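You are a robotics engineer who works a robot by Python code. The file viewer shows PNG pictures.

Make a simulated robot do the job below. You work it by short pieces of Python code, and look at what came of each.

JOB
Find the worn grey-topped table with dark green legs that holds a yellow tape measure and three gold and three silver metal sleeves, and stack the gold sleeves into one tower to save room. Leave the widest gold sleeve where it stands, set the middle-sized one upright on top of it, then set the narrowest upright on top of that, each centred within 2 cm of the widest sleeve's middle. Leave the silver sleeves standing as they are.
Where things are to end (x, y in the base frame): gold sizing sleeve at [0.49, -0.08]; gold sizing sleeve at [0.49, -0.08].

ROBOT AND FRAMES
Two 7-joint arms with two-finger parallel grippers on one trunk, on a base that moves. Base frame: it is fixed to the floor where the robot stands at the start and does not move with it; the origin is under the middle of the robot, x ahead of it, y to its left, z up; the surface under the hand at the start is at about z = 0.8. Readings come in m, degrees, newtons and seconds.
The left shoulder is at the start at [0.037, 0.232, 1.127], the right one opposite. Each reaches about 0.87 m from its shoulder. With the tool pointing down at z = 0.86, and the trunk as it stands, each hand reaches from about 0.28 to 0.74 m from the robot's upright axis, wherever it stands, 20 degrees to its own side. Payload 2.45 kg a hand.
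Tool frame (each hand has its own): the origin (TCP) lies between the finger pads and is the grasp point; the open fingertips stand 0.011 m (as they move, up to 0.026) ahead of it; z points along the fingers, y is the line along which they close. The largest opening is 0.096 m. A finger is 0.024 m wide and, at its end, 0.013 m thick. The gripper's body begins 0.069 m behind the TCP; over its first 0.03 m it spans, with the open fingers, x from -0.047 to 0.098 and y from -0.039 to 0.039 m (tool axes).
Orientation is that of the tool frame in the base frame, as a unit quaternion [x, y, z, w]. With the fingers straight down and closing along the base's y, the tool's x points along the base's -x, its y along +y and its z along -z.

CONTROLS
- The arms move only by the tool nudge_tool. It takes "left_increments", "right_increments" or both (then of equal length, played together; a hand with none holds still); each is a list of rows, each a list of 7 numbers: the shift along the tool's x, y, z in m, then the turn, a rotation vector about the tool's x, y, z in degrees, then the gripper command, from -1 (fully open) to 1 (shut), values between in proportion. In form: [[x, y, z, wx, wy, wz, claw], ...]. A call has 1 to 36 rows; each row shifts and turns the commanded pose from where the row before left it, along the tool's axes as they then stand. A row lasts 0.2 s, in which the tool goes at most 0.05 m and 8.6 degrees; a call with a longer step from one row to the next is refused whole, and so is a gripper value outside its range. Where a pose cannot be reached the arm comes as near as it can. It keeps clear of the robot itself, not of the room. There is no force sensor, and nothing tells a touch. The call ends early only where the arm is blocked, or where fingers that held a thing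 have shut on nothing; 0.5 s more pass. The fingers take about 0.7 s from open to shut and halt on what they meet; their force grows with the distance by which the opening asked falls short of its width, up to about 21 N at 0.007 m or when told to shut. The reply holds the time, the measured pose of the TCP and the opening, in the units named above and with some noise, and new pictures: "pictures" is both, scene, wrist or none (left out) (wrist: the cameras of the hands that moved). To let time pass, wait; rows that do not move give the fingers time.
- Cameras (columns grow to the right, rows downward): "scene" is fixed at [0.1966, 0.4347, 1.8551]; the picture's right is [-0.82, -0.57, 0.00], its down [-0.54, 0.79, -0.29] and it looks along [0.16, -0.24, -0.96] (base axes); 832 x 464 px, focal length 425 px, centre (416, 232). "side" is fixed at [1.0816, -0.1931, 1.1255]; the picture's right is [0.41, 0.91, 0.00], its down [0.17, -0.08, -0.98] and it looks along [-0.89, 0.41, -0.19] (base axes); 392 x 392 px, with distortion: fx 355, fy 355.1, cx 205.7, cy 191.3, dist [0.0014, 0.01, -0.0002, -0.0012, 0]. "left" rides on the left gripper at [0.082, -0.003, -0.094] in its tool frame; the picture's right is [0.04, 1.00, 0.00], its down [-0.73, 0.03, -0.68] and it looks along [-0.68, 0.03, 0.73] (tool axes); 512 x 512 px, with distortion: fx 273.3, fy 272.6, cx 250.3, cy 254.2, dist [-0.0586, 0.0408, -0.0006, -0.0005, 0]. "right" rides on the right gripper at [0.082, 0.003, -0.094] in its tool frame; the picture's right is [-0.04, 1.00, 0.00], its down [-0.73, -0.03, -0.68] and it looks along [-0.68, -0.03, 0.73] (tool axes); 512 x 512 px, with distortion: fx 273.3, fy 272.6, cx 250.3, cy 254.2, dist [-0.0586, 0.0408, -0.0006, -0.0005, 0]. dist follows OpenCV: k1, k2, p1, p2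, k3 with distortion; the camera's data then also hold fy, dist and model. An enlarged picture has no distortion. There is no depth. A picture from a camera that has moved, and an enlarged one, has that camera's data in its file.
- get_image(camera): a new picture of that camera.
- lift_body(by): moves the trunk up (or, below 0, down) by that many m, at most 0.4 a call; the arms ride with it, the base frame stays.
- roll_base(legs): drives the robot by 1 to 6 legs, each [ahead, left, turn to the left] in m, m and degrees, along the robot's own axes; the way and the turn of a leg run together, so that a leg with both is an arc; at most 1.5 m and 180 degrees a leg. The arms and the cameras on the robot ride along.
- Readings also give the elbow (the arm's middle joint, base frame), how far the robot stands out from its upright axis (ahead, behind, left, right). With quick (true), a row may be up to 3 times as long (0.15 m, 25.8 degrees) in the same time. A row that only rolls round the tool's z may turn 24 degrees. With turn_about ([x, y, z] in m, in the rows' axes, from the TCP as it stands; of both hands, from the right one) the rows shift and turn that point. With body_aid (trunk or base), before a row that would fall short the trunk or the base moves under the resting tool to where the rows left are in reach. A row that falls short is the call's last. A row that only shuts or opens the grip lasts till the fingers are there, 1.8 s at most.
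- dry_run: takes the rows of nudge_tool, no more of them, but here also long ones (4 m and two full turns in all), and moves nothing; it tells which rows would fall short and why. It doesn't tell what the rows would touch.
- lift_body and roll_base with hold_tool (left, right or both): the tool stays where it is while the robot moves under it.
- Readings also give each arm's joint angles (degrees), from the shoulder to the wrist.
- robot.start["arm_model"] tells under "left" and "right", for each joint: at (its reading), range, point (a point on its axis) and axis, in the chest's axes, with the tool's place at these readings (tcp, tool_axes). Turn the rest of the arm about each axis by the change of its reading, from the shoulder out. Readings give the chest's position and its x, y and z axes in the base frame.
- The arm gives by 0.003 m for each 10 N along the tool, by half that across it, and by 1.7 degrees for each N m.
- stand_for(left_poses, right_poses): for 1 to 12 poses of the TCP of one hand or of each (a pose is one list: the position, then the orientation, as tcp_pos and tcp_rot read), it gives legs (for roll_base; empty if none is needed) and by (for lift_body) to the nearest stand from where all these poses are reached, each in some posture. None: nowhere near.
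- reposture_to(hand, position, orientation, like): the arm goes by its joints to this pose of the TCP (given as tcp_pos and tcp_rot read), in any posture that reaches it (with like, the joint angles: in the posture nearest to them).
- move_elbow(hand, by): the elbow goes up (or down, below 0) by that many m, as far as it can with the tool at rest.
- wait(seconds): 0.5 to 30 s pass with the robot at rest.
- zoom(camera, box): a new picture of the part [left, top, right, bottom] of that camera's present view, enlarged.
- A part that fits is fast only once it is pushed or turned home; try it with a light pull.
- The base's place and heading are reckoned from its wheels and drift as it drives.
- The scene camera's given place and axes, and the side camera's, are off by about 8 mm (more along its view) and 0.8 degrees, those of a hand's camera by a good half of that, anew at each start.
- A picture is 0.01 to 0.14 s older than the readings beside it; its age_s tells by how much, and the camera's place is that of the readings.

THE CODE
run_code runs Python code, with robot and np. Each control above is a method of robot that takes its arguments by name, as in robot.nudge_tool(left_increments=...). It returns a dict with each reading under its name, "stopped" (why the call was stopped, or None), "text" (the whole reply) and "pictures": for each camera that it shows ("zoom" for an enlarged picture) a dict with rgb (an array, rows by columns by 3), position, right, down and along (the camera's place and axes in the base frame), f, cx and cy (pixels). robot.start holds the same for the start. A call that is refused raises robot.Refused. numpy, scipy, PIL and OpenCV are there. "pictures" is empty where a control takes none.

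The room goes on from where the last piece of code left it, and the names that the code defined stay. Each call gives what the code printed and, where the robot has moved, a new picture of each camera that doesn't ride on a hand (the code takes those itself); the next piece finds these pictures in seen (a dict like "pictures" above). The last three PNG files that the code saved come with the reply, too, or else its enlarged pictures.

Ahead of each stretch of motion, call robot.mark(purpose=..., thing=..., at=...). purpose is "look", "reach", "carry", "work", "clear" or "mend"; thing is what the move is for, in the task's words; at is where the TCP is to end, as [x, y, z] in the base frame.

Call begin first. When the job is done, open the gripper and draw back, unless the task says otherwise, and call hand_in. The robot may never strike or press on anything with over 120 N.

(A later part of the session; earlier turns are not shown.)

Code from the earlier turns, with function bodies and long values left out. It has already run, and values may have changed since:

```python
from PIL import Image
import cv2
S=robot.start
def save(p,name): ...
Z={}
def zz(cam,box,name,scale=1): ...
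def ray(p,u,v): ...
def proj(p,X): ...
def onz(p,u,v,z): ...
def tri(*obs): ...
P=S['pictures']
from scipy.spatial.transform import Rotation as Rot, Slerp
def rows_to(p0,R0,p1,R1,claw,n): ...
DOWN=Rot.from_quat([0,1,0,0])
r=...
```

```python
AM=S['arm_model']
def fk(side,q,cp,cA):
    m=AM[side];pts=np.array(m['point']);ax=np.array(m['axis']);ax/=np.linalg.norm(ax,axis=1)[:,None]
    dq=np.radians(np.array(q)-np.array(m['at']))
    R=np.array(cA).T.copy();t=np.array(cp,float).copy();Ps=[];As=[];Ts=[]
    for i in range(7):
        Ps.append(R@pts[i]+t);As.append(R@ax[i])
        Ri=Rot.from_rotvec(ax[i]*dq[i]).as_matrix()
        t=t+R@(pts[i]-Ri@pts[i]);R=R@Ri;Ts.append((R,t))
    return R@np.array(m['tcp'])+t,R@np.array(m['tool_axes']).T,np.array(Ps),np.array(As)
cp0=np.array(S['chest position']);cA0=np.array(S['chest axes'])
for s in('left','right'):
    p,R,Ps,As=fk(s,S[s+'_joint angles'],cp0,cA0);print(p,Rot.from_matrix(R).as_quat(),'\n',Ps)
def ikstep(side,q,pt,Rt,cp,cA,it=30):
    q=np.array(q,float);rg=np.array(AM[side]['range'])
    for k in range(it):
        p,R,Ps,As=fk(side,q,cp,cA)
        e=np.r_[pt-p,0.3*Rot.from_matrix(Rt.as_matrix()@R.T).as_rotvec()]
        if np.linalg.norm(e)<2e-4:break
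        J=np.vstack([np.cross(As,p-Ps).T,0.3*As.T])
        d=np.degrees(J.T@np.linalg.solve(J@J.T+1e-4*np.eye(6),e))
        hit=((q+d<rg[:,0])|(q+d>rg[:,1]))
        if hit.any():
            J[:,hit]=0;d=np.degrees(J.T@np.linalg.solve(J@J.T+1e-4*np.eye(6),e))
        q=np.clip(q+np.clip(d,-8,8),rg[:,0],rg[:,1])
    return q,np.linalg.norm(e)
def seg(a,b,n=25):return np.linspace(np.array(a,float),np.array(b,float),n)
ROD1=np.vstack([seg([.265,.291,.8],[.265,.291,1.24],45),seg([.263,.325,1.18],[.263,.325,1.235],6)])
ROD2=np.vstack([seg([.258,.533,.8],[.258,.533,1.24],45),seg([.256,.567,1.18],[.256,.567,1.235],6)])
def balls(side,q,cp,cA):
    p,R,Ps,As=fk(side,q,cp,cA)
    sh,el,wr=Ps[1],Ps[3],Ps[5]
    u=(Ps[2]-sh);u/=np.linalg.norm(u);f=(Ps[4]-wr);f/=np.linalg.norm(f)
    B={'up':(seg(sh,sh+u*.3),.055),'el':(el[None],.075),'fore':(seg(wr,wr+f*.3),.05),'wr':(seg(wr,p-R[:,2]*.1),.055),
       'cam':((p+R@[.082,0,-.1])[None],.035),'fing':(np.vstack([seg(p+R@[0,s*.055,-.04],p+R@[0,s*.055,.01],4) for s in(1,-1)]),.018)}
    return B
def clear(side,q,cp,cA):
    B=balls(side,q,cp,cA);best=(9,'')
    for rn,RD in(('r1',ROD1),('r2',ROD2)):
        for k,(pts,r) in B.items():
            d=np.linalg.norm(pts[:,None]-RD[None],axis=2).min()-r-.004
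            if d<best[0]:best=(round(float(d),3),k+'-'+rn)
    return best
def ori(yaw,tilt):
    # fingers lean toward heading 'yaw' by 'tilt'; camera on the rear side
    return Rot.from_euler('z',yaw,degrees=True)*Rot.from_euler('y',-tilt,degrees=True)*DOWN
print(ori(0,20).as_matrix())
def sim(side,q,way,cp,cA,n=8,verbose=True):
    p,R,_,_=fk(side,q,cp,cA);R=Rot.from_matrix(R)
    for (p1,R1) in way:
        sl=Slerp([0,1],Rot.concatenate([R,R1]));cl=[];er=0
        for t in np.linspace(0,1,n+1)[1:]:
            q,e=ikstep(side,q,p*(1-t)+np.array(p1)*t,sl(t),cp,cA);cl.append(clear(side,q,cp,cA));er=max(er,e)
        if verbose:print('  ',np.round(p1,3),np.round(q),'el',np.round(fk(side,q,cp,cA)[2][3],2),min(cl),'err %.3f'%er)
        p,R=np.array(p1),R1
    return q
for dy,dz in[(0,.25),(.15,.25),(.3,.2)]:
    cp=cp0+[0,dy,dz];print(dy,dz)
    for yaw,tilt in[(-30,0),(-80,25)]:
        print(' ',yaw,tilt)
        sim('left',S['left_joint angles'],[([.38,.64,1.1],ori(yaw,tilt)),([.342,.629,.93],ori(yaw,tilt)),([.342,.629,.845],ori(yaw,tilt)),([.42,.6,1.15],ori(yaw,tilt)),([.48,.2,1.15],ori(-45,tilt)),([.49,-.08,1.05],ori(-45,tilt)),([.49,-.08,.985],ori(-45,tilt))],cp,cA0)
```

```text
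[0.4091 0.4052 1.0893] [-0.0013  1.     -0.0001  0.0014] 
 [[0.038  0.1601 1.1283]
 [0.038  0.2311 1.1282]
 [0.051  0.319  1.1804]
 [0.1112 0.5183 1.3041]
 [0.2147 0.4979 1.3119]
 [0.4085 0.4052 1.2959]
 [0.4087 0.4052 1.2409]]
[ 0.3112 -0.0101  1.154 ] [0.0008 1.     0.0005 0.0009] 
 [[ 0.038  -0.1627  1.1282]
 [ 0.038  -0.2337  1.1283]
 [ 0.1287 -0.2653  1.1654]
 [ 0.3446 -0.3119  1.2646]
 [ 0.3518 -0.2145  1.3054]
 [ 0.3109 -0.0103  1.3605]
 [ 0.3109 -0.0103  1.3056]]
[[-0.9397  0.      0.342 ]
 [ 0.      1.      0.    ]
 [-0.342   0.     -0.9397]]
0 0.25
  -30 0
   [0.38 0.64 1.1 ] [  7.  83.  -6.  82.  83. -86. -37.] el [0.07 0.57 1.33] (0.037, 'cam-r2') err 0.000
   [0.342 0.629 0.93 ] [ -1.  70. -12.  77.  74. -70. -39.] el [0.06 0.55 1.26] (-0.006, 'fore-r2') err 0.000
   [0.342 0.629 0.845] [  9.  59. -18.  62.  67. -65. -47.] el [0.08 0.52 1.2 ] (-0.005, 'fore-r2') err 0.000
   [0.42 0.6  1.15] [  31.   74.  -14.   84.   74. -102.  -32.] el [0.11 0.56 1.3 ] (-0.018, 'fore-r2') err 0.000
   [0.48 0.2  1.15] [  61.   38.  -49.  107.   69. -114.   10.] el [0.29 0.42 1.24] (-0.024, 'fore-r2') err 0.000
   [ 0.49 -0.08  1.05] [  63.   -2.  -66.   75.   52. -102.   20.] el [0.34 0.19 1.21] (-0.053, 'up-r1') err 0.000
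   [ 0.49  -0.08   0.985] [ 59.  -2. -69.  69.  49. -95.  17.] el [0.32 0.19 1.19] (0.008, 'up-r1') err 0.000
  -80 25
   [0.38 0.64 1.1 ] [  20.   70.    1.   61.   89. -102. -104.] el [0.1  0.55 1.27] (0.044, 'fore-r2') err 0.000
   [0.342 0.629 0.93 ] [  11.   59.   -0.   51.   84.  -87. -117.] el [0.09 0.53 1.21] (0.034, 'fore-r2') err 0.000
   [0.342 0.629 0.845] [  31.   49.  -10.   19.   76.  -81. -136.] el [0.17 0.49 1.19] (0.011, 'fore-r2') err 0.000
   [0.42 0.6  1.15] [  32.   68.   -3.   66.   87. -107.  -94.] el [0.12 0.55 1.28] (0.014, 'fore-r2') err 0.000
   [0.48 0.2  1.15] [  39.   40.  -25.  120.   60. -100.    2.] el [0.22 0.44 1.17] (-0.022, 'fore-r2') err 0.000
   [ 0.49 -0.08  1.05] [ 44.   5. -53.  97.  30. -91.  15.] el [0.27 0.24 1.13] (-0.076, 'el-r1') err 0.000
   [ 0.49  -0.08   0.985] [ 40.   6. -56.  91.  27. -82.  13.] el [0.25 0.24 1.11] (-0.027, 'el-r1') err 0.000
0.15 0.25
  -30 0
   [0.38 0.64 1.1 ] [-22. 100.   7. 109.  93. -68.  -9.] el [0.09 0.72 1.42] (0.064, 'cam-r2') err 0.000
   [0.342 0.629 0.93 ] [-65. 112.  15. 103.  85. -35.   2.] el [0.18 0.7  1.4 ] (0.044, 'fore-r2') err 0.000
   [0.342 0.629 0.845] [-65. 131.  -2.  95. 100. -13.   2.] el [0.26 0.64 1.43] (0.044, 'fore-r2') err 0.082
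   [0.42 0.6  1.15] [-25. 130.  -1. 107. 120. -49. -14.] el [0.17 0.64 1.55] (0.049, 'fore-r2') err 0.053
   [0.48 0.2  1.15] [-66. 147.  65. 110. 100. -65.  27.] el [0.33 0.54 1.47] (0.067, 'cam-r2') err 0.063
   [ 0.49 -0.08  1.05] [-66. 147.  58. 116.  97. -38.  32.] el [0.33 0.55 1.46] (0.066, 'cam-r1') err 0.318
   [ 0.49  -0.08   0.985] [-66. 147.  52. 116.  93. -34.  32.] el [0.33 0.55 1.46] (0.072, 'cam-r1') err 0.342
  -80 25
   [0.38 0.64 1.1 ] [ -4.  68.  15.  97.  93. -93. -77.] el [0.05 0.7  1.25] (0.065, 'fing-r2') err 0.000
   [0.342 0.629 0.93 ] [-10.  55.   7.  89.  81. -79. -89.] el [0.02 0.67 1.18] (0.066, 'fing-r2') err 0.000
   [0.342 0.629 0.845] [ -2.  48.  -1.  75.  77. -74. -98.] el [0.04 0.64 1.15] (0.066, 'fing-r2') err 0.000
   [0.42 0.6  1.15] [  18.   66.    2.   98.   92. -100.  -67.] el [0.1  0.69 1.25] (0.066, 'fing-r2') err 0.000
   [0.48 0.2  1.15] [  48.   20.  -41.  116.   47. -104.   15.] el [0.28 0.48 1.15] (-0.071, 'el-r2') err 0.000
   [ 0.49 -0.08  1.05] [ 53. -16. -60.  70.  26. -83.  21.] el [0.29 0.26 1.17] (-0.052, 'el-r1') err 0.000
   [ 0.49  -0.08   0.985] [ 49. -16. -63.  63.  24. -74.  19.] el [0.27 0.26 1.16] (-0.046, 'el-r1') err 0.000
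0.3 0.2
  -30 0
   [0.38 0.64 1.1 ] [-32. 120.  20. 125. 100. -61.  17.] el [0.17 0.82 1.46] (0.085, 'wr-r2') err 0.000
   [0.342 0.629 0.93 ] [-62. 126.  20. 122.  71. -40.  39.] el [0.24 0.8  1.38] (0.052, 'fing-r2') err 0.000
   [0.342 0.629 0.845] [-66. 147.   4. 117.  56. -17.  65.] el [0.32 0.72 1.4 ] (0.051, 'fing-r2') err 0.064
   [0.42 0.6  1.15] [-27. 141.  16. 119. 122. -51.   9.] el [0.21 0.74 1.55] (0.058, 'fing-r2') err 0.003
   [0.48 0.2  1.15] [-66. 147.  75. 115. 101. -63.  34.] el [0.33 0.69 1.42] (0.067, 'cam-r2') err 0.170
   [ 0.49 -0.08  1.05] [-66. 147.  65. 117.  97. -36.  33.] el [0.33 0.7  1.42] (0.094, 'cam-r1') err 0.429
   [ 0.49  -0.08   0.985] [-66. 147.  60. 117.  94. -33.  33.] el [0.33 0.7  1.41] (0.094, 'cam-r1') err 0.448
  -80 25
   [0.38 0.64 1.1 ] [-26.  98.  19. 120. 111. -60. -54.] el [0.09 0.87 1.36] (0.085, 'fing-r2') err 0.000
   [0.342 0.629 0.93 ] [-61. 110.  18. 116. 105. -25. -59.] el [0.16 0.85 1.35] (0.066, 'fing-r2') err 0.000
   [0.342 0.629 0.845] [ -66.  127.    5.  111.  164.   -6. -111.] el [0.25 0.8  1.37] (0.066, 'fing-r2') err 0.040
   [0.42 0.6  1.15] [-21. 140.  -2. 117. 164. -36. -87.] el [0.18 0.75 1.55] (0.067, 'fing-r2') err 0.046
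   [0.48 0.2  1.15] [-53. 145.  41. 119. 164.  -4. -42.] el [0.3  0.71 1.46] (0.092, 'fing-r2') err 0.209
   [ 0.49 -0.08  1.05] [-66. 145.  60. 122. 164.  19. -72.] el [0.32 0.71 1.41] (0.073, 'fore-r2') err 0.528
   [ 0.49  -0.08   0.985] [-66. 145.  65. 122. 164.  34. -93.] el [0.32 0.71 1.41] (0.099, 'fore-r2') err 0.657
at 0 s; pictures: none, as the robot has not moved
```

```python
def zat(cam,X,half,name=None,ref=None,scale=1):
    ref=ref or robot.get_image(camera=cam)['pictures'][cam]
    u,v=proj(ref,X)[0];H,W=ref['rgb'].shape[:2]
    u=min(max(u,half),W-half);v=min(max(v,half),H-half)
    p=robot.zoom(camera=cam,box=[int(u-half),int(v-half),int(u+half),int(v+half)])['pictures']['zoom']
    if name:
        Z[name]=p;im=Image.fromarray(p['rgb']);im.resize((int(im.width*scale),int(im.height*scale)),Image.LANCZOS).save(name+'.png')
    return p
def rect(p,x0,x1,y0,y1,res,z=.8):
    xs=np.arange(x1,x0,-res);ys=np.arange(y1,y0,-res)
    G=np.stack(np.meshgrid(xs,ys,indexing='ij'),-1).reshape(-1,2)
    uv=proj(p,np.c_[G,np.full(len(G),z)]).reshape(len(xs),len(ys),2).astype(np.float32)
    return cv2.remap(p['rgb'],uv[...,0],uv[...,1],cv2.INTER_CUBIC)
ims=[rect(P[c],.25,.88,-.3,.75,.0013) for c in('scene','right','left','side')]
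Image.fromarray(np.vstack([np.hstack(ims[:2]),np.hstack(ims[2:])])).save('rect.png')
W0=np.array([.493,-.082,.868]);M0=np.array([.497,.234,.868]);N0=np.array([.342,.629,.866])
a=zat('right',W0,43);b=zat('right',M0,43);c=zat('left',M0,43);d=zat('left',[.39,.485,.86],60)
Z.update(rW=a,rM=b,lM=c,lS=d)
Image.fromarray(np.vstack([np.hstack([a['rgb'],b['rgb']]),np.hstack([c['rgb'],d['rgb']])])).save('hz.png')
for k in('rW','rM','lM'):print({a:b for a,b in Z[k].items() if a!='rgb'})
r=robot.get_image(camera='right');print(r['text'])
```

```text
{'position': array([ 0.2312, -0.0028,  1.2444]), 'right': array([ 0.0412,  0.9991, -0.0012]), 'down': array([ 0.7347, -0.0295,  0.6777]), 'along': array([ 0.6772, -0.0287, -0.7353]), 'f': 1608.4, 'cx': 501.0, 'cy': 471.3, 'age_s': 0.049}
{'position': array([ 0.2312, -0.0028,  1.2444]), 'right': array([ 0.0412,  0.9991, -0.0012]), 'down': array([ 0.7347, -0.0295,  0.6777]), 'along': array([ 0.6772, -0.0287, -0.7353]), 'f': 1567.4, 'cx': -605.8, 'cy': 491.3, 'age_s': 0.049}
{'position': array([0.3291, 0.4073, 1.1795]), 'right': array([-0.0411,  0.9992, -0.0021]), 'down': array([0.7337, 0.0317, 0.6787]), 'along': array([ 0.6782,  0.0263, -0.7344]), 'f': 1574.8, 'cx': 1094.3, 'cy': 697.5, 'age_s': 0.022}
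taken
at 0 s; pictures: rect.png, hz.png
```

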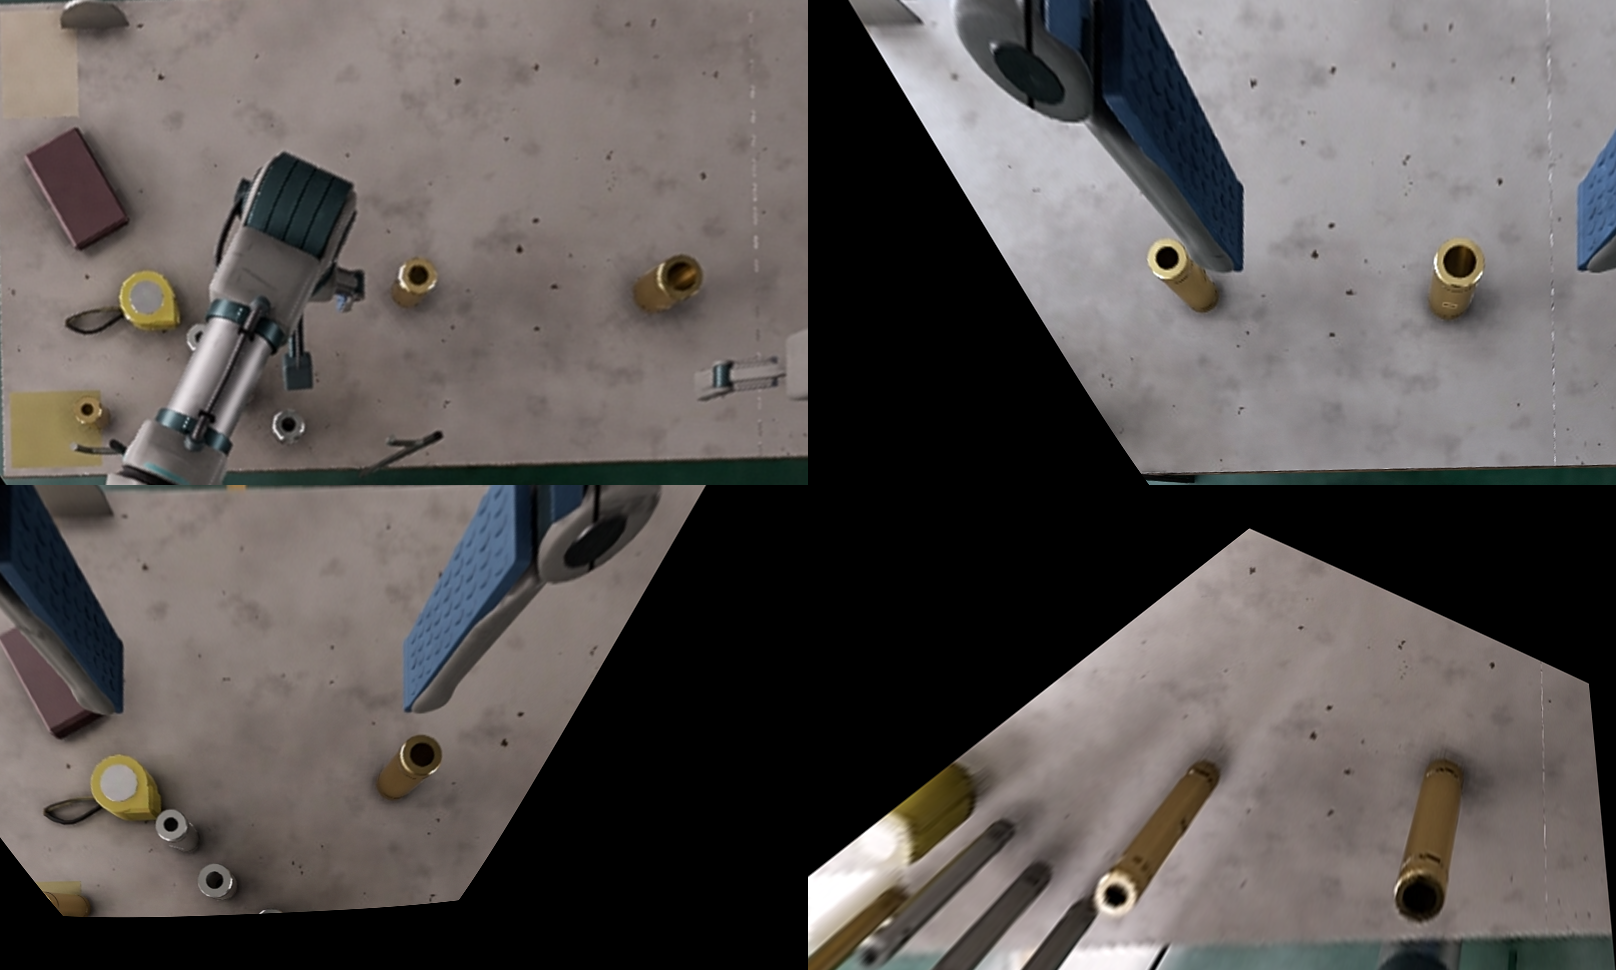

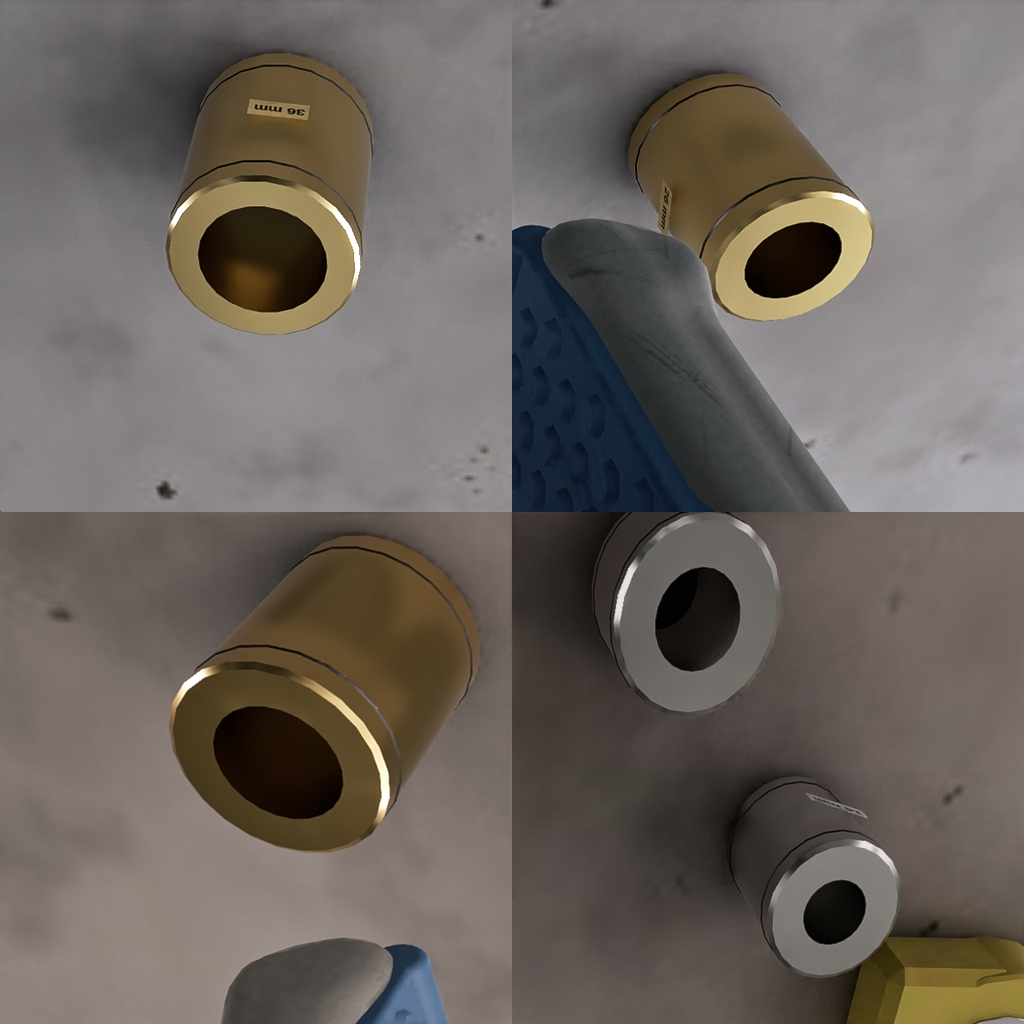

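```python
T={}
for c in('left','right'):
    T[c+'A']=robot.zoom(camera=c,box=[50,200,190,340])['pictures']['zoom']
    T[c+'B']=robot.zoom(camera=c,box=[305,200,445,340])['pictures']['zoom']
    Image.fromarray(np.clip(np.hstack([T[c+'A']['rgb'],T[c+'B']['rgb']]).astype(float)*1.5,0,255).astype(np.uint8)).resize((1536,768),Image.LANCZOS).save(c+'pads.png')
```

```text
at 0 s; pictures: leftpads.png, rightpads.png
```

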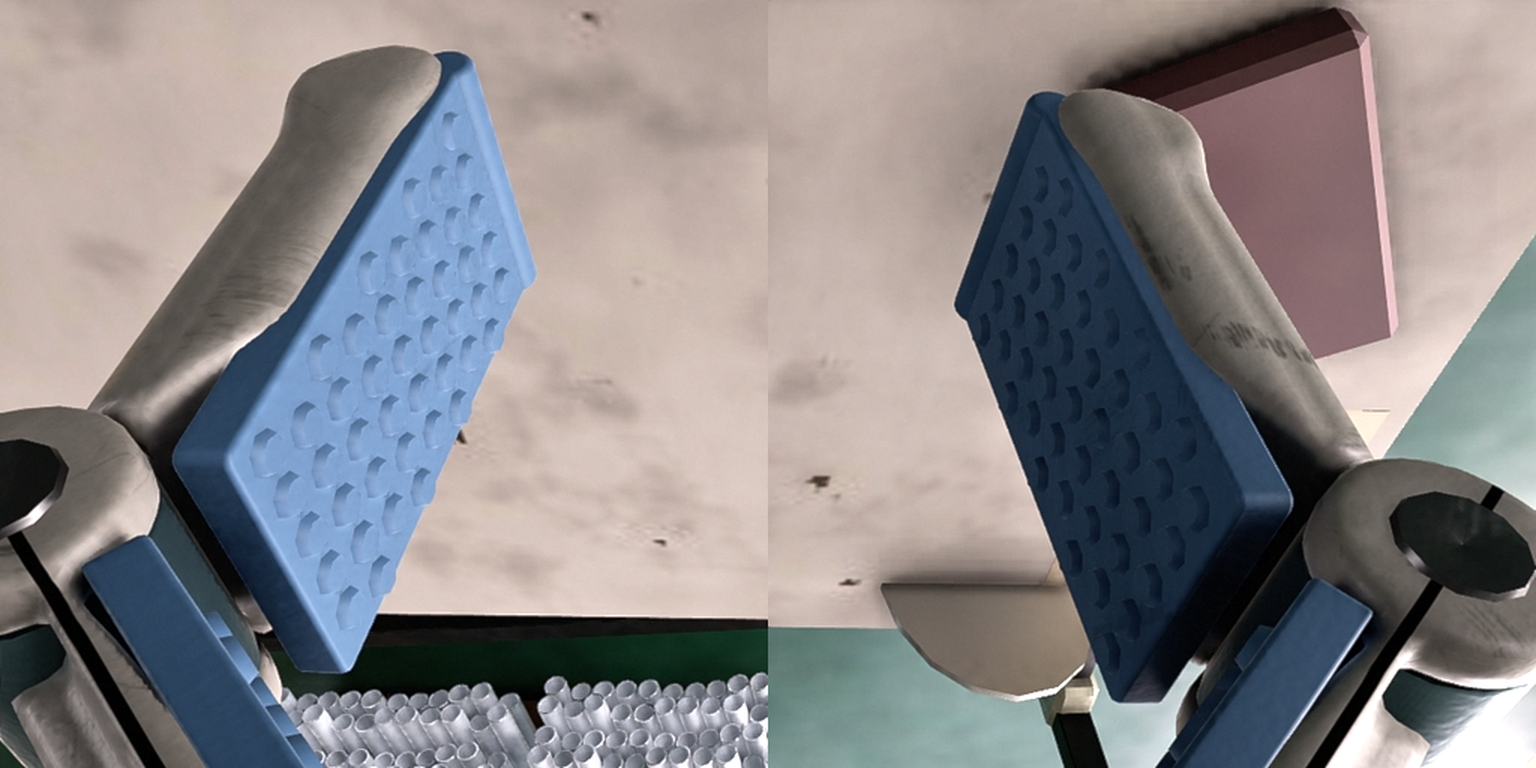

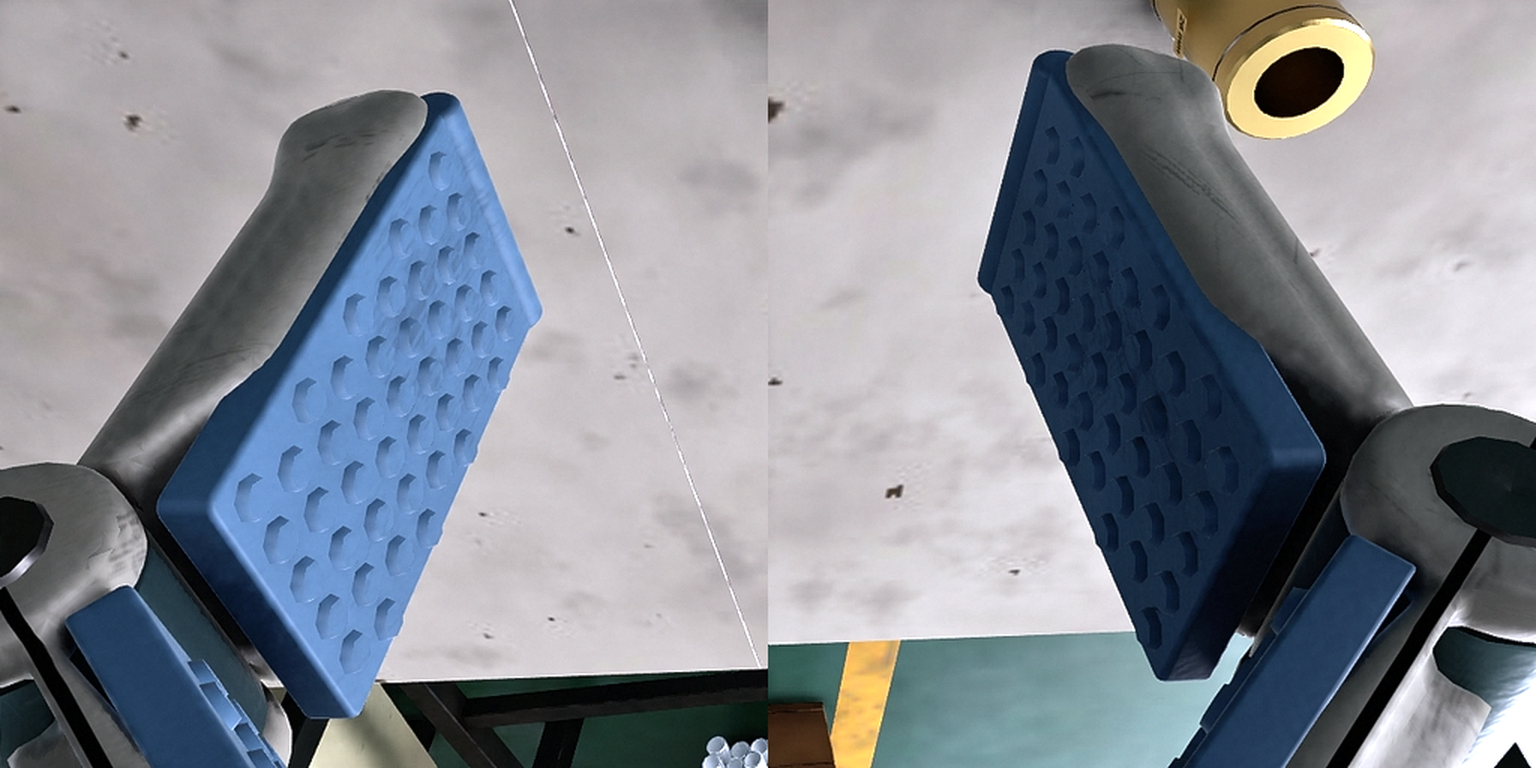

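```python
from scipy.optimize import least_squares
from scipy import ndimage as ndi
CAL={c:np.zeros(6) for c in P}
def cor(p,cam,d=None):
    d=CAL[cam] if d is None else d
    A=np.array([p['right'],p['down'],p['along']]).T
    B=A@Rot.from_rotvec(d[3:]).as_matrix()
    q=dict(p);q.update(position=np.array(p['position'])+A@d[:3],right=B[:,0],down=B[:,1],along=B[:,2]);return q
spk=dict(A=dict(scene=(457,81),right=(445,83),side=(444,85)),B=dict(scene=(536,67),right=(525,70)),
C=dict(scene=(535,220),right=(523,225),left=(520,229),side=(521,222)),D=dict(scene=(519,249),right=(507,254),left=(504,258),side=(505,250)),
E=dict(scene=(554,286),right=(542,292),side=(540,286)),F=dict(scene=(703,176),right=(692,181),side=(684,180)),G=dict(scene=(160,76),left=(145,82)),
H=dict(scene=(536,329),right=(523,335)),I=dict(scene=(507,141),right=(495,144),side=(492,143)),J=dict(scene=(446,405),right=(432,410)),K=dict(left=(293,378),right=(294,379)),L=dict(left=(437,335),right=(438,330)))
OBS=[]
for k,o in spk.items():
    for c,(col,row) in o.items():
        X=[.88-row*.0013,.75-col*.0013,.8]
        p=zat(c,X,43,ref=P[c]);u,v=proj(p,X)[0]
        g=p['rgb'].astype(float).mean(2);dg=ndi.gaussian_filter(g,14)-ndi.gaussian_filter(g,3.5)
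        u0,v0=int(u),int(v);w=dg[v0-12:v0+13,u0-12:u0+13];j,i=np.unravel_index(w.argmax(),w.shape)
        OBS.append((k,c,p,u0-12+i,v0-12+j,2.))
OBS+=[('W','scene',Z['a'],420.5,188,1.5),('W','right',Z['rW'],263,258.5,2),('W','side',Z['h'],175,114,1.5),
('M','scene',Z['b'],405.5,212,1.5),('M','right',Z['rM'],281,260,2),('M','left',Z['lM'],278.5,250.5,2),('M','side',Z['i'],202,106,1.5),
('N','scene',Z['c'],407.5,236,1.5),('N','side',Z['j'],202.5,99.5,1.5),
('S3','left',Z['lS'],322.5,400,1.5),('S3','side',Z['j'],112.5,197.7,1.5),('S2','left',Z['lS'],185.5,107,1.5),('S2','side',Z['g'],225.5,195.5,1),
('S1','scene',Z['e'],211,380,1.5),('S1','side',Z['g'],148,189,1),('R1','scene',Z['e'],437,101,1.5),('R1','side',Z['f'],76,45,1)]
padpx=dict(left=dict(A=[(469,54),(537,275),(230,463),(348,673),(173,460),(148,535),(84,567)],B=[(1031,94),(954,305),(1244,503),(1115,702),(1294,502),(1314,578),(1372,611)]),
right=dict(A=[(454,94),(543,310),(214,510),(355,717),(157,510),(132,586),(66,622)],B=[(1038,53),(977,279),(1272,460),(1161,680),(1326,459),(1353,534),(1415,566)]))
pad0=np.array([.011,.048,.011,.049,-.027,.055,.011,.045,-.035,.05,-.037])
def padpts(g,s):
    w,yt,zt,yb,zb,yo,lx,ly,lz,ly2,lz2=g
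    return np.array([[w,yt,zt],[-w,yt,zt],[w,yb,zb],[-w,yb,zb],[w,yo,zb],[lx,ly,lz],[lx,ly2,lz2]])*[1,s,1]
def BA(verbose=True):
    names=list(dict.fromkeys(o[0] for o in OBS));cams=list(CAL)
    X0=np.array([tri(*[(o[2],o[3],o[4]) for o in OBS if o[0]==n])[0] for n in names])
    def un(x):return {c:x[6*i:6*i+6] for i,c in enumerate(cams)},x[24],x[25],x[26:37],x[37:].reshape(-1,3)
    def res(x):
        C,zt,ztop,g,X=un(x);r=[]
        for n,c,p,u,v,s in OBS:r+=list((proj(cor(p,c,C[c]),X[names.index(n)])[0]-[u,v])/s)
        for c in('left','right'):
            Rt=Rot.from_quat(S[c+'_tcp_rot'])
            for ab,s in(('A',-1),('B',1)):
                px=(np.array(padpx[c][ab],float)-[768*(ab=='B'),0])/1.5
                r+=list(((proj(cor(T[c+ab],c,C[c]),Rt.apply(padpts(g,s))+S[c+'_tcp_pos'])-px)/2.5).ravel())
        for c in cams:
            k=1 if c in('scene','side') else .55
            r+=list(C[c][:3]/(k*np.array([.005,.005,.009])))+list(C[c][3:]/np.radians(.6*k))
        for n,Xn in zip(names,X):
            if n in spk or n.startswith('sp'):r.append((Xn[2]-zt)/.0003)
            if n in('W','M','N','S1','S2','S3'):r.append((Xn[2]-ztop)/.003)
        r+=list((g-pad0)/np.array([.001,.0007,.001,.002,.01,.01,.01,.01,.01,.01,.01]))
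        return np.array(r)
    so=least_squares(res,np.r_[np.concatenate([CAL[c] for c in cams]),.8,.868,pad0,X0.ravel()],loss='soft_l1',x_scale=.01)
    C,zt,ztop,g,X=un(so.x);CAL.update(C)
    sd=np.sqrt(np.diag(np.linalg.inv(so.jac.T@so.jac)))[37:].reshape(-1,3)
    if verbose:
        print('cost',so.cost,'table',zt,'top',ztop,'pad',g)
        for c in cams:print(c,C[c][:3],np.degrees(C[c][3:]))
        for n,Xn,s in zip(names,X,sd):
            if n not in spk:print(n,Xn,s)
        print([(o[0],o[1],np.round(so.fun[2*i:2*i+2],1)) for i,o in enumerate(OBS) if abs(so.fun[2*i:2*i+2]).max()>1.5])
    return dict(zip(names,X)),zt
PT,ZT=BA()
```

```text
cost 21.68192171915659 table 0.7978436831541499 top 0.8654208520852121 pad [ 0.0117  0.0482  0.0107  0.0496 -0.0319  0.0527  0.011   0.0522 -0.0369
  0.0547 -0.0393]
scene [-0.0014  0.0026 -0.0063] [-0.8751 -0.3681  0.4712]
right [ 0.0032 -0.0004  0.0074] [0.2861 0.1243 0.2501]
left [ 0.0004 -0.0029  0.006 ] [-0.5766 -0.1069  0.0614]
side [ 0.0001 -0.0011 -0.0081] [ 0.2558 -0.0484  0.299 ]
W [ 0.4913 -0.0761  0.8675] [0.0017 0.0011 0.0021]
M [0.4967 0.2413 0.8678] [0.0015 0.0007 0.002 ]
N [0.3368 0.647  0.866 ] [0.0017 0.0016 0.0026]
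S3 [0.4245 0.507  0.8641] [0.0014 0.0009 0.0023]
S2 [0.3653 0.4607 0.8626] [0.0013 0.0007 0.0026]
S1 [0.3164 0.3998 0.8645] [0.0016 0.0011 0.0025]
R1 [0.2608 0.3023 1.2477] [0.0019 0.0015 0.0025]
[('D', 'side', array([-1.5, -0.2])), ('K', 'right', array([-0.3,  1.8]))]
at 0 s; pictures: 061_zoom.png, 062_zoom.png, 063_zoom.png
```

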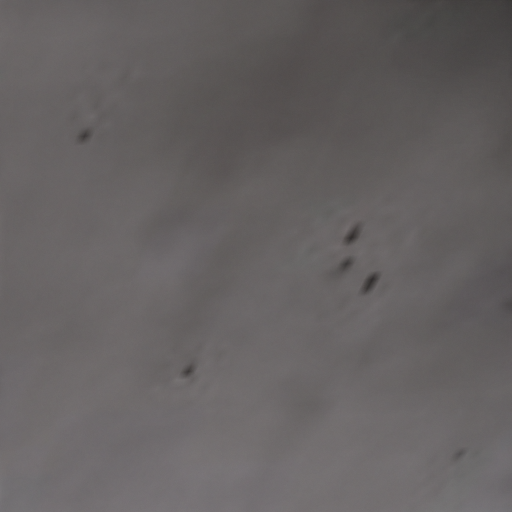

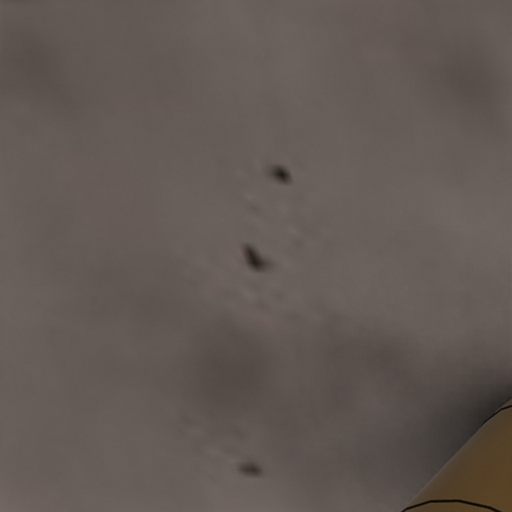

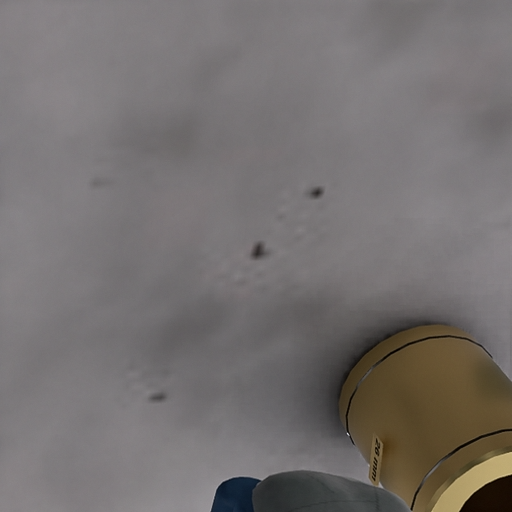

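```python
c_=cor(Z['c'],'scene');r2=onz(c_,549,229,1.248);h2=onz(c_,476,349,1.24);print('rod2',r2,h2)
h1=onz(cor(Z['e'],'scene'),385,199,1.24);r1=PT['R1'];print(h1)
print('rod2 in side f',proj(cor(Z['f'],'side'),[*r2[:2],1.1])*2)
ROD1=np.vstack([seg([*r1[:2],.8],r1,45),seg([*h1[:2],1.18],h1,6)]);ROD2=np.vstack([seg([*r2[:2],.8],r2,45),seg([*h2[:2],1.18],h2,6)])
for k,(l,r_,v) in dict(a=(361,480,190),b=(355.5,459.5,214),c=(364.5,454,236)).items():
    q=cor(Z[k],'scene');print(k,np.linalg.norm(onz(q,l,v,.866)-onz(q,r_,v,.866)))
from scipy.interpolate import PchipInterpolator
def path_rows(p0,R0,way,claw,step=.035,dstep=6.5,minrows=3):
    # smooth curve through the waypoints, eased at both ends
    ps=np.array([p0]+[w[0] for w in way],float);Rs=Rot.concatenate([R0]+[w[1] for w in way])
    L=[max(np.linalg.norm(ps[i+1]-ps[i])/step,np.degrees((Rs[i].inv()*Rs[i+1]).magnitude())/dstep,1e-3) for i in range(len(way))]
    s=np.r_[0,np.cumsum(L)];f=PchipInterpolator(s,ps);sl=Slerp(s,Rs)
    n=max(int(np.ceil(s[-1]+1.8)),minrows);w=np.ones(n);w[[0,-1]]=.4
    if n>4:w[[1,-2]]=.75
    ts=np.minimum(np.cumsum(w)/w.sum()*s[-1],s[-1]);out=[];pp,Rp=ps[0],R0
    for t in ts:
        p,R=f(t),sl(t);out.append([float(x) for x in[*Rp.inv().apply(p-pp),*(Rp.inv()*R).as_rotvec(degrees=True),claw]]);pp,Rp=p,R
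    return out
W,M,N=PT['W'],PT['M'],PT['N']
def at(X,z):return np.array([X[0],X[1],z])
for tilt in(15,20,25,30):
    y1,y2=45,20
    way=[([.43,.15,1.02],ori(32,tilt*.75)),(at(M,.915)-[.01,.01,0],ori(y1,tilt)),(at(M,.846),ori(y1,tilt)),(at(M,.93)-[.005,.02,0],ori(y1,tilt)),(at(W,.95),ori(y2,tilt)),(at(W,.916),ori(y2,tilt))]
    rows=path_rows(S['right_tcp_pos'],Rot.from_quat(S['right_tcp_rot']),way,-1,step=.04,dstep=8)
    print(tilt,len(rows),robot.dry_run(right_increments=rows)['text'])
    sim('right',S['right_joint angles'],way,cp0,cA0)
```

```text
rod2 [0.256  0.5473 1.248 ] [0.2551 0.5794 1.24  ]
[0.2577 0.3368 1.24  ]
rod2 in side f [[605.5632 456.0301]]
a 0.05397916774333249
b 0.04432222562847884
c 0.03399832663194435
15 24 every row is in reach
   [0.43 0.15 1.02] [ 103.   -3.  -84.   88.  -91.   90. -121.] el [ 0.37 -0.19  1.18] (0.151, 'fing-r1') err 0.000
   [0.487 0.231 0.915] [  93.  -16.  -91.   64.  -99.   77. -145.] el [ 0.36 -0.11  1.12] (0.15, 'fing-r1') err 0.000
   [0.497 0.241 0.846] [  87.  -19.  -95.   56. -102.   71. -148.] el [ 0.35 -0.09  1.08] (0.159, 'wr-r1') err 0.000
   [0.492 0.221 0.93 ] [  95.  -14.  -90.   65.  -98.   78. -145.] el [ 0.36 -0.12  1.13] (0.163, 'wr-r1') err 0.000
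   [ 0.491 -0.076  0.95 ] [  98.   33.  -90.  110. -100.   83. -122.] el [ 0.34 -0.4   1.14] (0.183, 'fing-r1') err 0.000
   [ 0.491 -0.076  0.916] [  95.   33.  -92.  111. -103.   80. -121.] el [ 0.34 -0.4   1.13] (0.365, 'fing-r1') err 0.000
20 24 every row is in reach
   [0.43 0.15 1.02] [ 104.   -1.  -84.   91.  -94.   88. -119.] el [ 0.38 -0.19  1.19] (0.15, 'fing-r1') err 0.000
   [0.487 0.231 0.915] [  93.  -13.  -92.   70. -103.   73. -140.] el [ 0.37 -0.13  1.12] (0.149, 'fing-r1') err 0.000
   [0.497 0.241 0.846] [  87.  -16.  -96.   62. -107.   67. -143.] el [ 0.36 -0.11  1.08] (0.155, 'wr-r1') err 0.000
   [0.492 0.221 0.93 ] [  95.  -11.  -91.   71. -102.   74. -141.] el [ 0.37 -0.14  1.13] (0.158, 'wr-r1') err 0.000
   [ 0.491 -0.076  0.95 ] [  98.   35.  -91.  114. -105.   79. -119.] el [ 0.34 -0.41  1.15] (0.181, 'fing-r1') err 0.000
   [ 0.491 -0.076  0.916] [  95.   35.  -93.  114. -109.   77. -118.] el [ 0.34 -0.41  1.13] (0.364, 'fing-r1') err 0.000
25 24 every row is in reach
   [0.43 0.15 1.02] [ 104.   -0.  -85.   95.  -97.   86. -116.] el [ 0.38 -0.2   1.19] (0.149, 'fing-r1') err 0.000
   [0.487 0.231 0.915] [  93.  -10.  -93.   75. -108.   69. -136.] el [ 0.37 -0.14  1.12] (0.148, 'fing-r1') err 0.000
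   [0.497 0.241 0.846] [  87.  -13.  -97.   68. -112.   63. -138.] el [ 0.36 -0.13  1.08] (0.152, 'wr-r1') err 0.000
   [0.492 0.221 0.93 ] [  94.   -8.  -92.   77. -107.   70. -137.] el [ 0.37 -0.15  1.13] (0.155, 'wr-r1') err 0.000
   [ 0.491 -0.076  0.95 ] [  98.   37.  -93.  118. -110.   77. -116.] el [ 0.33 -0.41  1.15] (0.18, 'fing-r1') err 0.000
   [ 0.491 -0.076  0.916] [  95.   37.  -95.  118. -115.   74. -115.] el [ 0.33 -0.41  1.13] (0.364, 'fing-r1') err 0.000
30 24 every row is in reach
   [0.43 0.15 1.02] [ 104.    1.  -85.   98. -100.   84. -114.] el [ 0.38 -0.21  1.19] (0.149, 'fing-r1') err 0.000
   [0.487 0.231 0.915] [  93.   -8.  -94.   80. -113.   65. -131.] el [ 0.37 -0.16  1.12] (0.147, 'fing-r1') err 0.000
   [0.497 0.241 0.846] [  87.  -11.  -99.   73. -118.   59. -132.] el [ 0.37 -0.14  1.08] (0.151, 'wr-r1') err 0.000
   [0.492 0.221 0.93 ] [  94.   -6.  -93.   82. -112.   66. -132.] el [ 0.38 -0.17  1.12] (0.153, 'wr-r1') err 0.000
   [ 0.491 -0.076  0.95 ] [  98.   38.  -94.  121. -116.   74. -112.] el [ 0.33 -0.42  1.14] (0.179, 'fing-r1') err 0.000
   [ 0.491 -0.076  0.916] [  95.   38.  -96.  121. -121.   72. -111.] el [ 0.33 -0.42  1.13] (0.363, 'fing-r1') err 0.000
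at 0 s; pictures: scene, side
```

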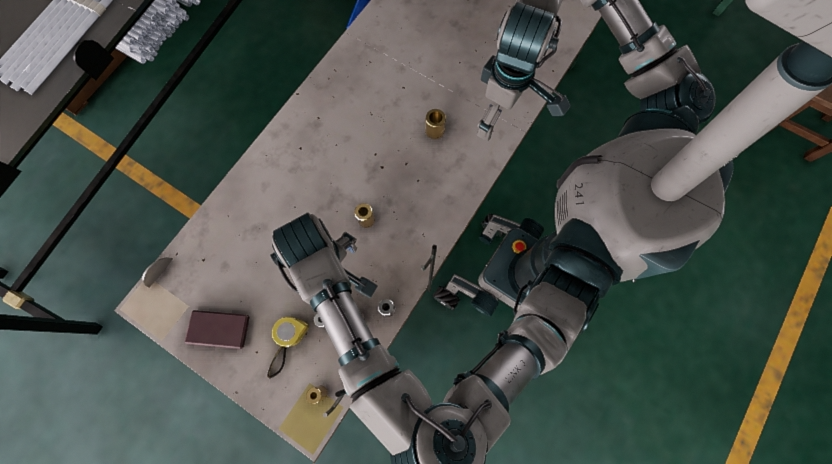

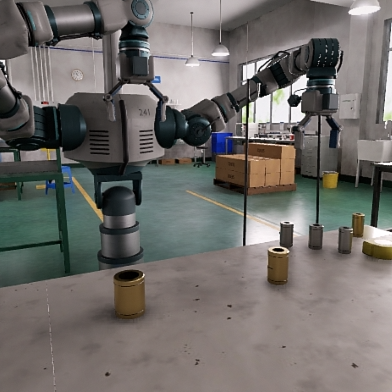

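```python
ST=dict(S)
def upd(r,show=True):
    ST.update({k:v for k,v in r.items() if k!='pictures'})
    if show:print(r['text'])
    return r
def pose(s):return np.array(ST[s+'_tcp_pos']),Rot.from_quat(ST[s+'_tcp_rot'])
def go(s,way,claw,pre=[],post=[],**kw):
    rows=pre+path_rows(*pose(s),way,claw,**kw)+post
    d=robot.dry_run(**{s+'_increments':rows})['text']
    assert 'every row' in d,d
    return upd(robot.nudge_tool(**{s+'_increments':rows},pictures='wrist'))
def circ(c,r,n=72):
    a=np.linspace(0,2*np.pi,n,endpoint=False);return np.array(c)+r*np.c_[np.cos(a),np.sin(a),0*a]
def overlay(p,cam,cs,name=None,scale=2):
    im=cv2.resize(p['rgb'],None,fx=scale,fy=scale,interpolation=cv2.INTER_CUBIC)
    for c,r in cs:
        for u,v in proj(cor(p,cam),circ(c,r,48))*scale:cv2.circle(im,(int(round(u)),int(round(v))),1,(0,255,0),-1)
    if name:Image.fromarray(im).save(name+'.png')
    return im
RG=ori(35,20);G1=at(M,.848);pre=G1-.075*RG.apply([0,0,1])
robot.mark(purpose='reach',thing='middle-sized gold sleeve',at=[float(x) for x in G1])
r=go('right',[([.42,.16,1.01],ori(26,15)),(pre,RG)],-1)
p=zat('right',at(M,.845),80,ref=r['pictures']['right']);Z['rM2']=p
overlay(p,'right',[(M,.013),(M,.022),(at(M,ZT),.022)],'o1')
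save(r['pictures']['right'],'r.png')
```

```text
time_s: 3.8
left_tcp_pos: [0.4114, 0.4081, 1.0847]
left_tcp_rot: [0.0, 1.0, -0.001, -0.001]
left_width: 0.0962
left_joint angles: [-9.3, 121.6, 21.5, 107.1, 120.6, -85.8, 25.9]
left_elbow: [0.1111, 0.5199, 1.3032]
right_tcp_pos: [0.4752, 0.2236, 0.922]
right_tcp_rot: [-0.294, 0.94, 0.049, 0.168]
right_width: 0.0959
right_joint angles: [98.3, -11.7, -95.5, 75.9, -101.9, 73.0, -124.3]
right_elbow: [0.3649, -0.1327, 1.145]
right joints allow a turn about the tool's z of: [320.0, -40.0]
trunk travel left (down, up): [-0.296, 0.271]
robot x, y, heading: [-0.0005, 0.0017, 0.2]
stands out: [0.522, 0.275, 0.604, 0.294]
chest position: [0.021, 0.0033, 1.1272]
chest axes: [[0.9965, -0.0003, -0.0841], [0.0, 1.0, -0.0037], [0.0841, 0.0037, 0.9964]]
at 4 s; pictures: scene, side, o1.png, r.png
```

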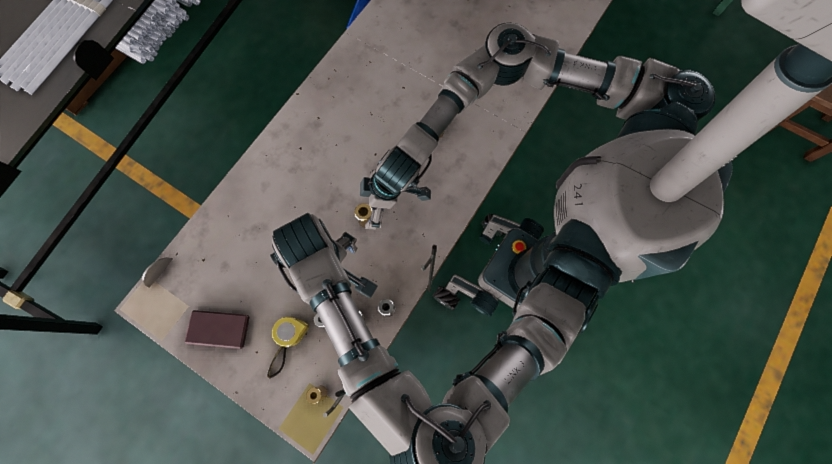

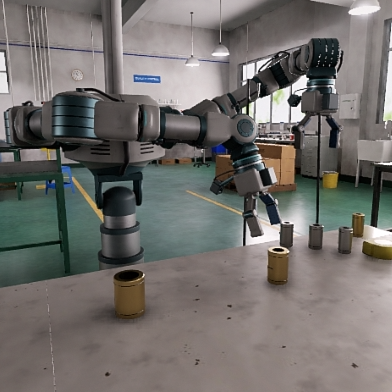

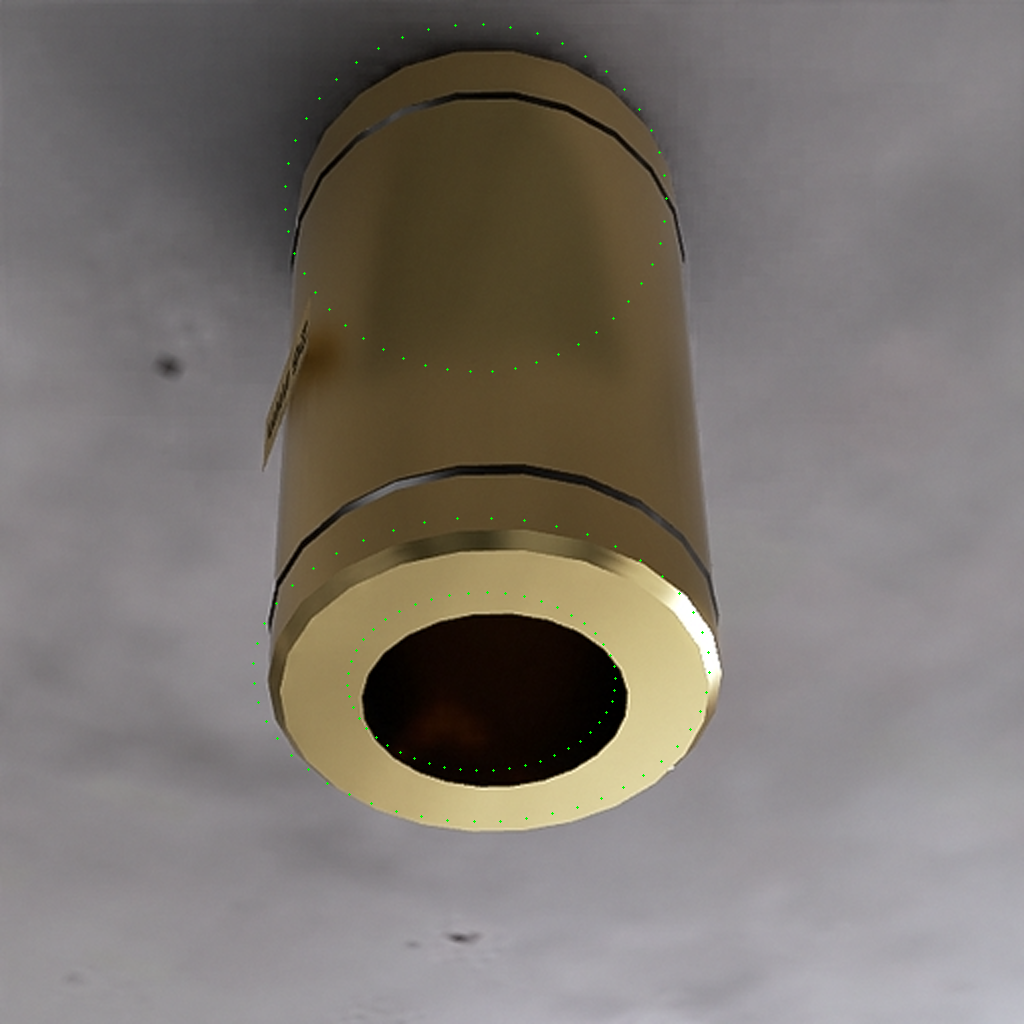

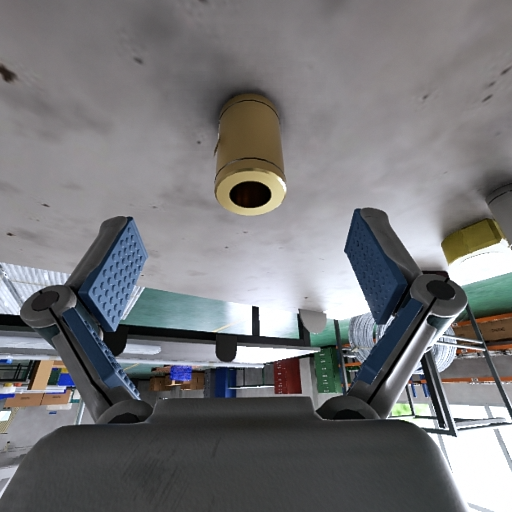

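```python
def camT(p):return np.array(p['position']),Rot.from_matrix(np.array([p['right'],p['down'],p['along']]).T)
HE={}
for s in('left','right'):
    cp_,cR=camT(P[s]);Rt=Rot.from_quat(S[s+'_tcp_rot']);HE[s]=(Rt.inv().apply(cp_-np.array(S[s+'_tcp_pos'])),Rt.inv()*cR)
def tcp_of(s,p):
    cp_,cR=camT(p);Rt=cR*HE[s][1].inv();return cp_-Rt.apply(HE[s][0]),Rt
print(pre,RG.as_quat())
a,b=tcp_of('right',Z['rM2']);print(a,b.as_quat())
p=zat('right',at(M,.845),80);a,b=tcp_of('right',p);print(a,b.as_quat())
def fit_hole(p,cam,c,r,srch=14,sign=1,mask=None):
    # edge search round a dark bore; returns centre (at the given height), radius, rms, pixel of the centre
    q=cor(p,cam);g=ndi.gaussian_filter(p['rgb'].astype(float).mean(2),.8);c=np.array(c,float)
    for it in range(3):
        uv=proj(q,circ(c,r));t=np.roll(uv,-1,0)-np.roll(uv,1,0);n=np.c_[t[:,1],-t[:,0]];n/=np.linalg.norm(n,axis=1)[:,None]
        if((uv-uv.mean(0))*n).sum()<0:n=-n
        ks=np.arange(-srch,srch+.1,.25) if it==0 else np.arange(-3,3.1,.25)
        pts=uv[:,None]+ks[None,:,None]*n[:,None];val=ndi.map_coordinates(g,[pts[...,1],pts[...,0]],order=1)
        e=pts[np.arange(len(uv)),(sign*np.gradient(np.sqrt(val+5),axis=1)).argmax(1)]
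        XY=np.array([onz(q,u,v,c[2])[:2] for u,v in e])
        so=least_squares(lambda x:np.linalg.norm(XY-x[:2],axis=1)-x[2],[c[0],c[1],r],loss='cauchy',f_scale=.0003);c[:2]=so.x[:2];r=so.x[2]
    return c,r,np.median(abs(so.fun)),proj(q,c)[0]
f=fit_hole(p,'right',M,.013);print(f)
OBS.append(('M','right',p,*f[3],2.5))
ref=robot.get_image(camera='right')['pictures']['right']
for k in 'CDL':
    u,v=proj(cor(ref,'right'),PT[k])[0];print(k,u,v)
    if 30<u<480 and 30<v<210:
        p=zat('right',PT[k],43,ref=cor(ref,'right'));u,v=proj(cor(p,'right'),PT[k])[0]
        g=p['rgb'].astype(float).mean(2);dg=ndi.gaussian_filter(g,24)-ndi.gaussian_filter(g,6)
        u0,v0=int(u),int(v);w=dg[v0-35:v0+36,u0-35:u0+36];j,i=np.unravel_index(w.argmax(),w.shape);print(i-35,j-35,w.max())
        OBS.append((k,'right',p,u0-35+i,v0-35+j,4.))
PT,ZT=BA();W,M,N=PT['W'],PT['M'],PT['N']
overlay(Z['rM2'],'right',[(M,.013),(M,.022),(at(M,ZT),.022)],'o1');
```

```text
[0.4757 0.2266 0.9185] [-0.2961  0.9392  0.0522  0.1656]
[0.4752 0.2248 0.9221] [-0.2949  0.9394  0.0506  0.1671]
[0.4752 0.2248 0.9221] [-0.2949  0.9394  0.0506  0.1671]
(array([0.4983, 0.2438, 0.8678]), np.float64(0.012859518336333005), np.float64(4.822966789594981e-05), array([247.0543, 352.5642]))
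C -30.814513474689477 101.4996332581483
D 1.02451450128666 68.86898931147786
L 198.3139844749008 -7.655707449699889
cost 22.76333912403617 table 0.8004471591011212 top 0.8681560380826575 pad [ 0.0119  0.0489  0.0106  0.0504 -0.0326  0.0536  0.0113  0.0529 -0.0379
  0.0555 -0.0402]
scene [-0.0005  0.0028 -0.0074] [-0.8775 -0.3662  0.4471]
right [ 0.003  -0.0003  0.0054] [0.2512 0.2074 0.2506]
left [ 0.0004 -0.0028  0.0039] [-0.6051 -0.1139  0.0557]
side [ 0.0006 -0.0032 -0.0062] [ 0.2969 -0.0905  0.3049]
W [ 0.4898 -0.0753  0.87  ] [0.0014 0.001  0.0014]
M [0.4951 0.2417 0.8704] [0.0011 0.0006 0.0012]
N [0.3353 0.6466 0.8688] [0.0013 0.0016 0.0019]
S3 [0.423  0.5066 0.8668] [0.0011 0.0009 0.0016]
S2 [0.364  0.4605 0.8654] [0.0011 0.0006 0.0019]
S1 [0.315  0.3998 0.8673] [0.0013 0.0011 0.0019]
R1 [0.2596 0.3025 1.25  ] [0.0018 0.0015 0.0021]
[('D', 'side', array([-1.5, -0.1])), ('K', 'right', array([-0.5,  2.1]))]
at 4 s; pictures: o1.png
```

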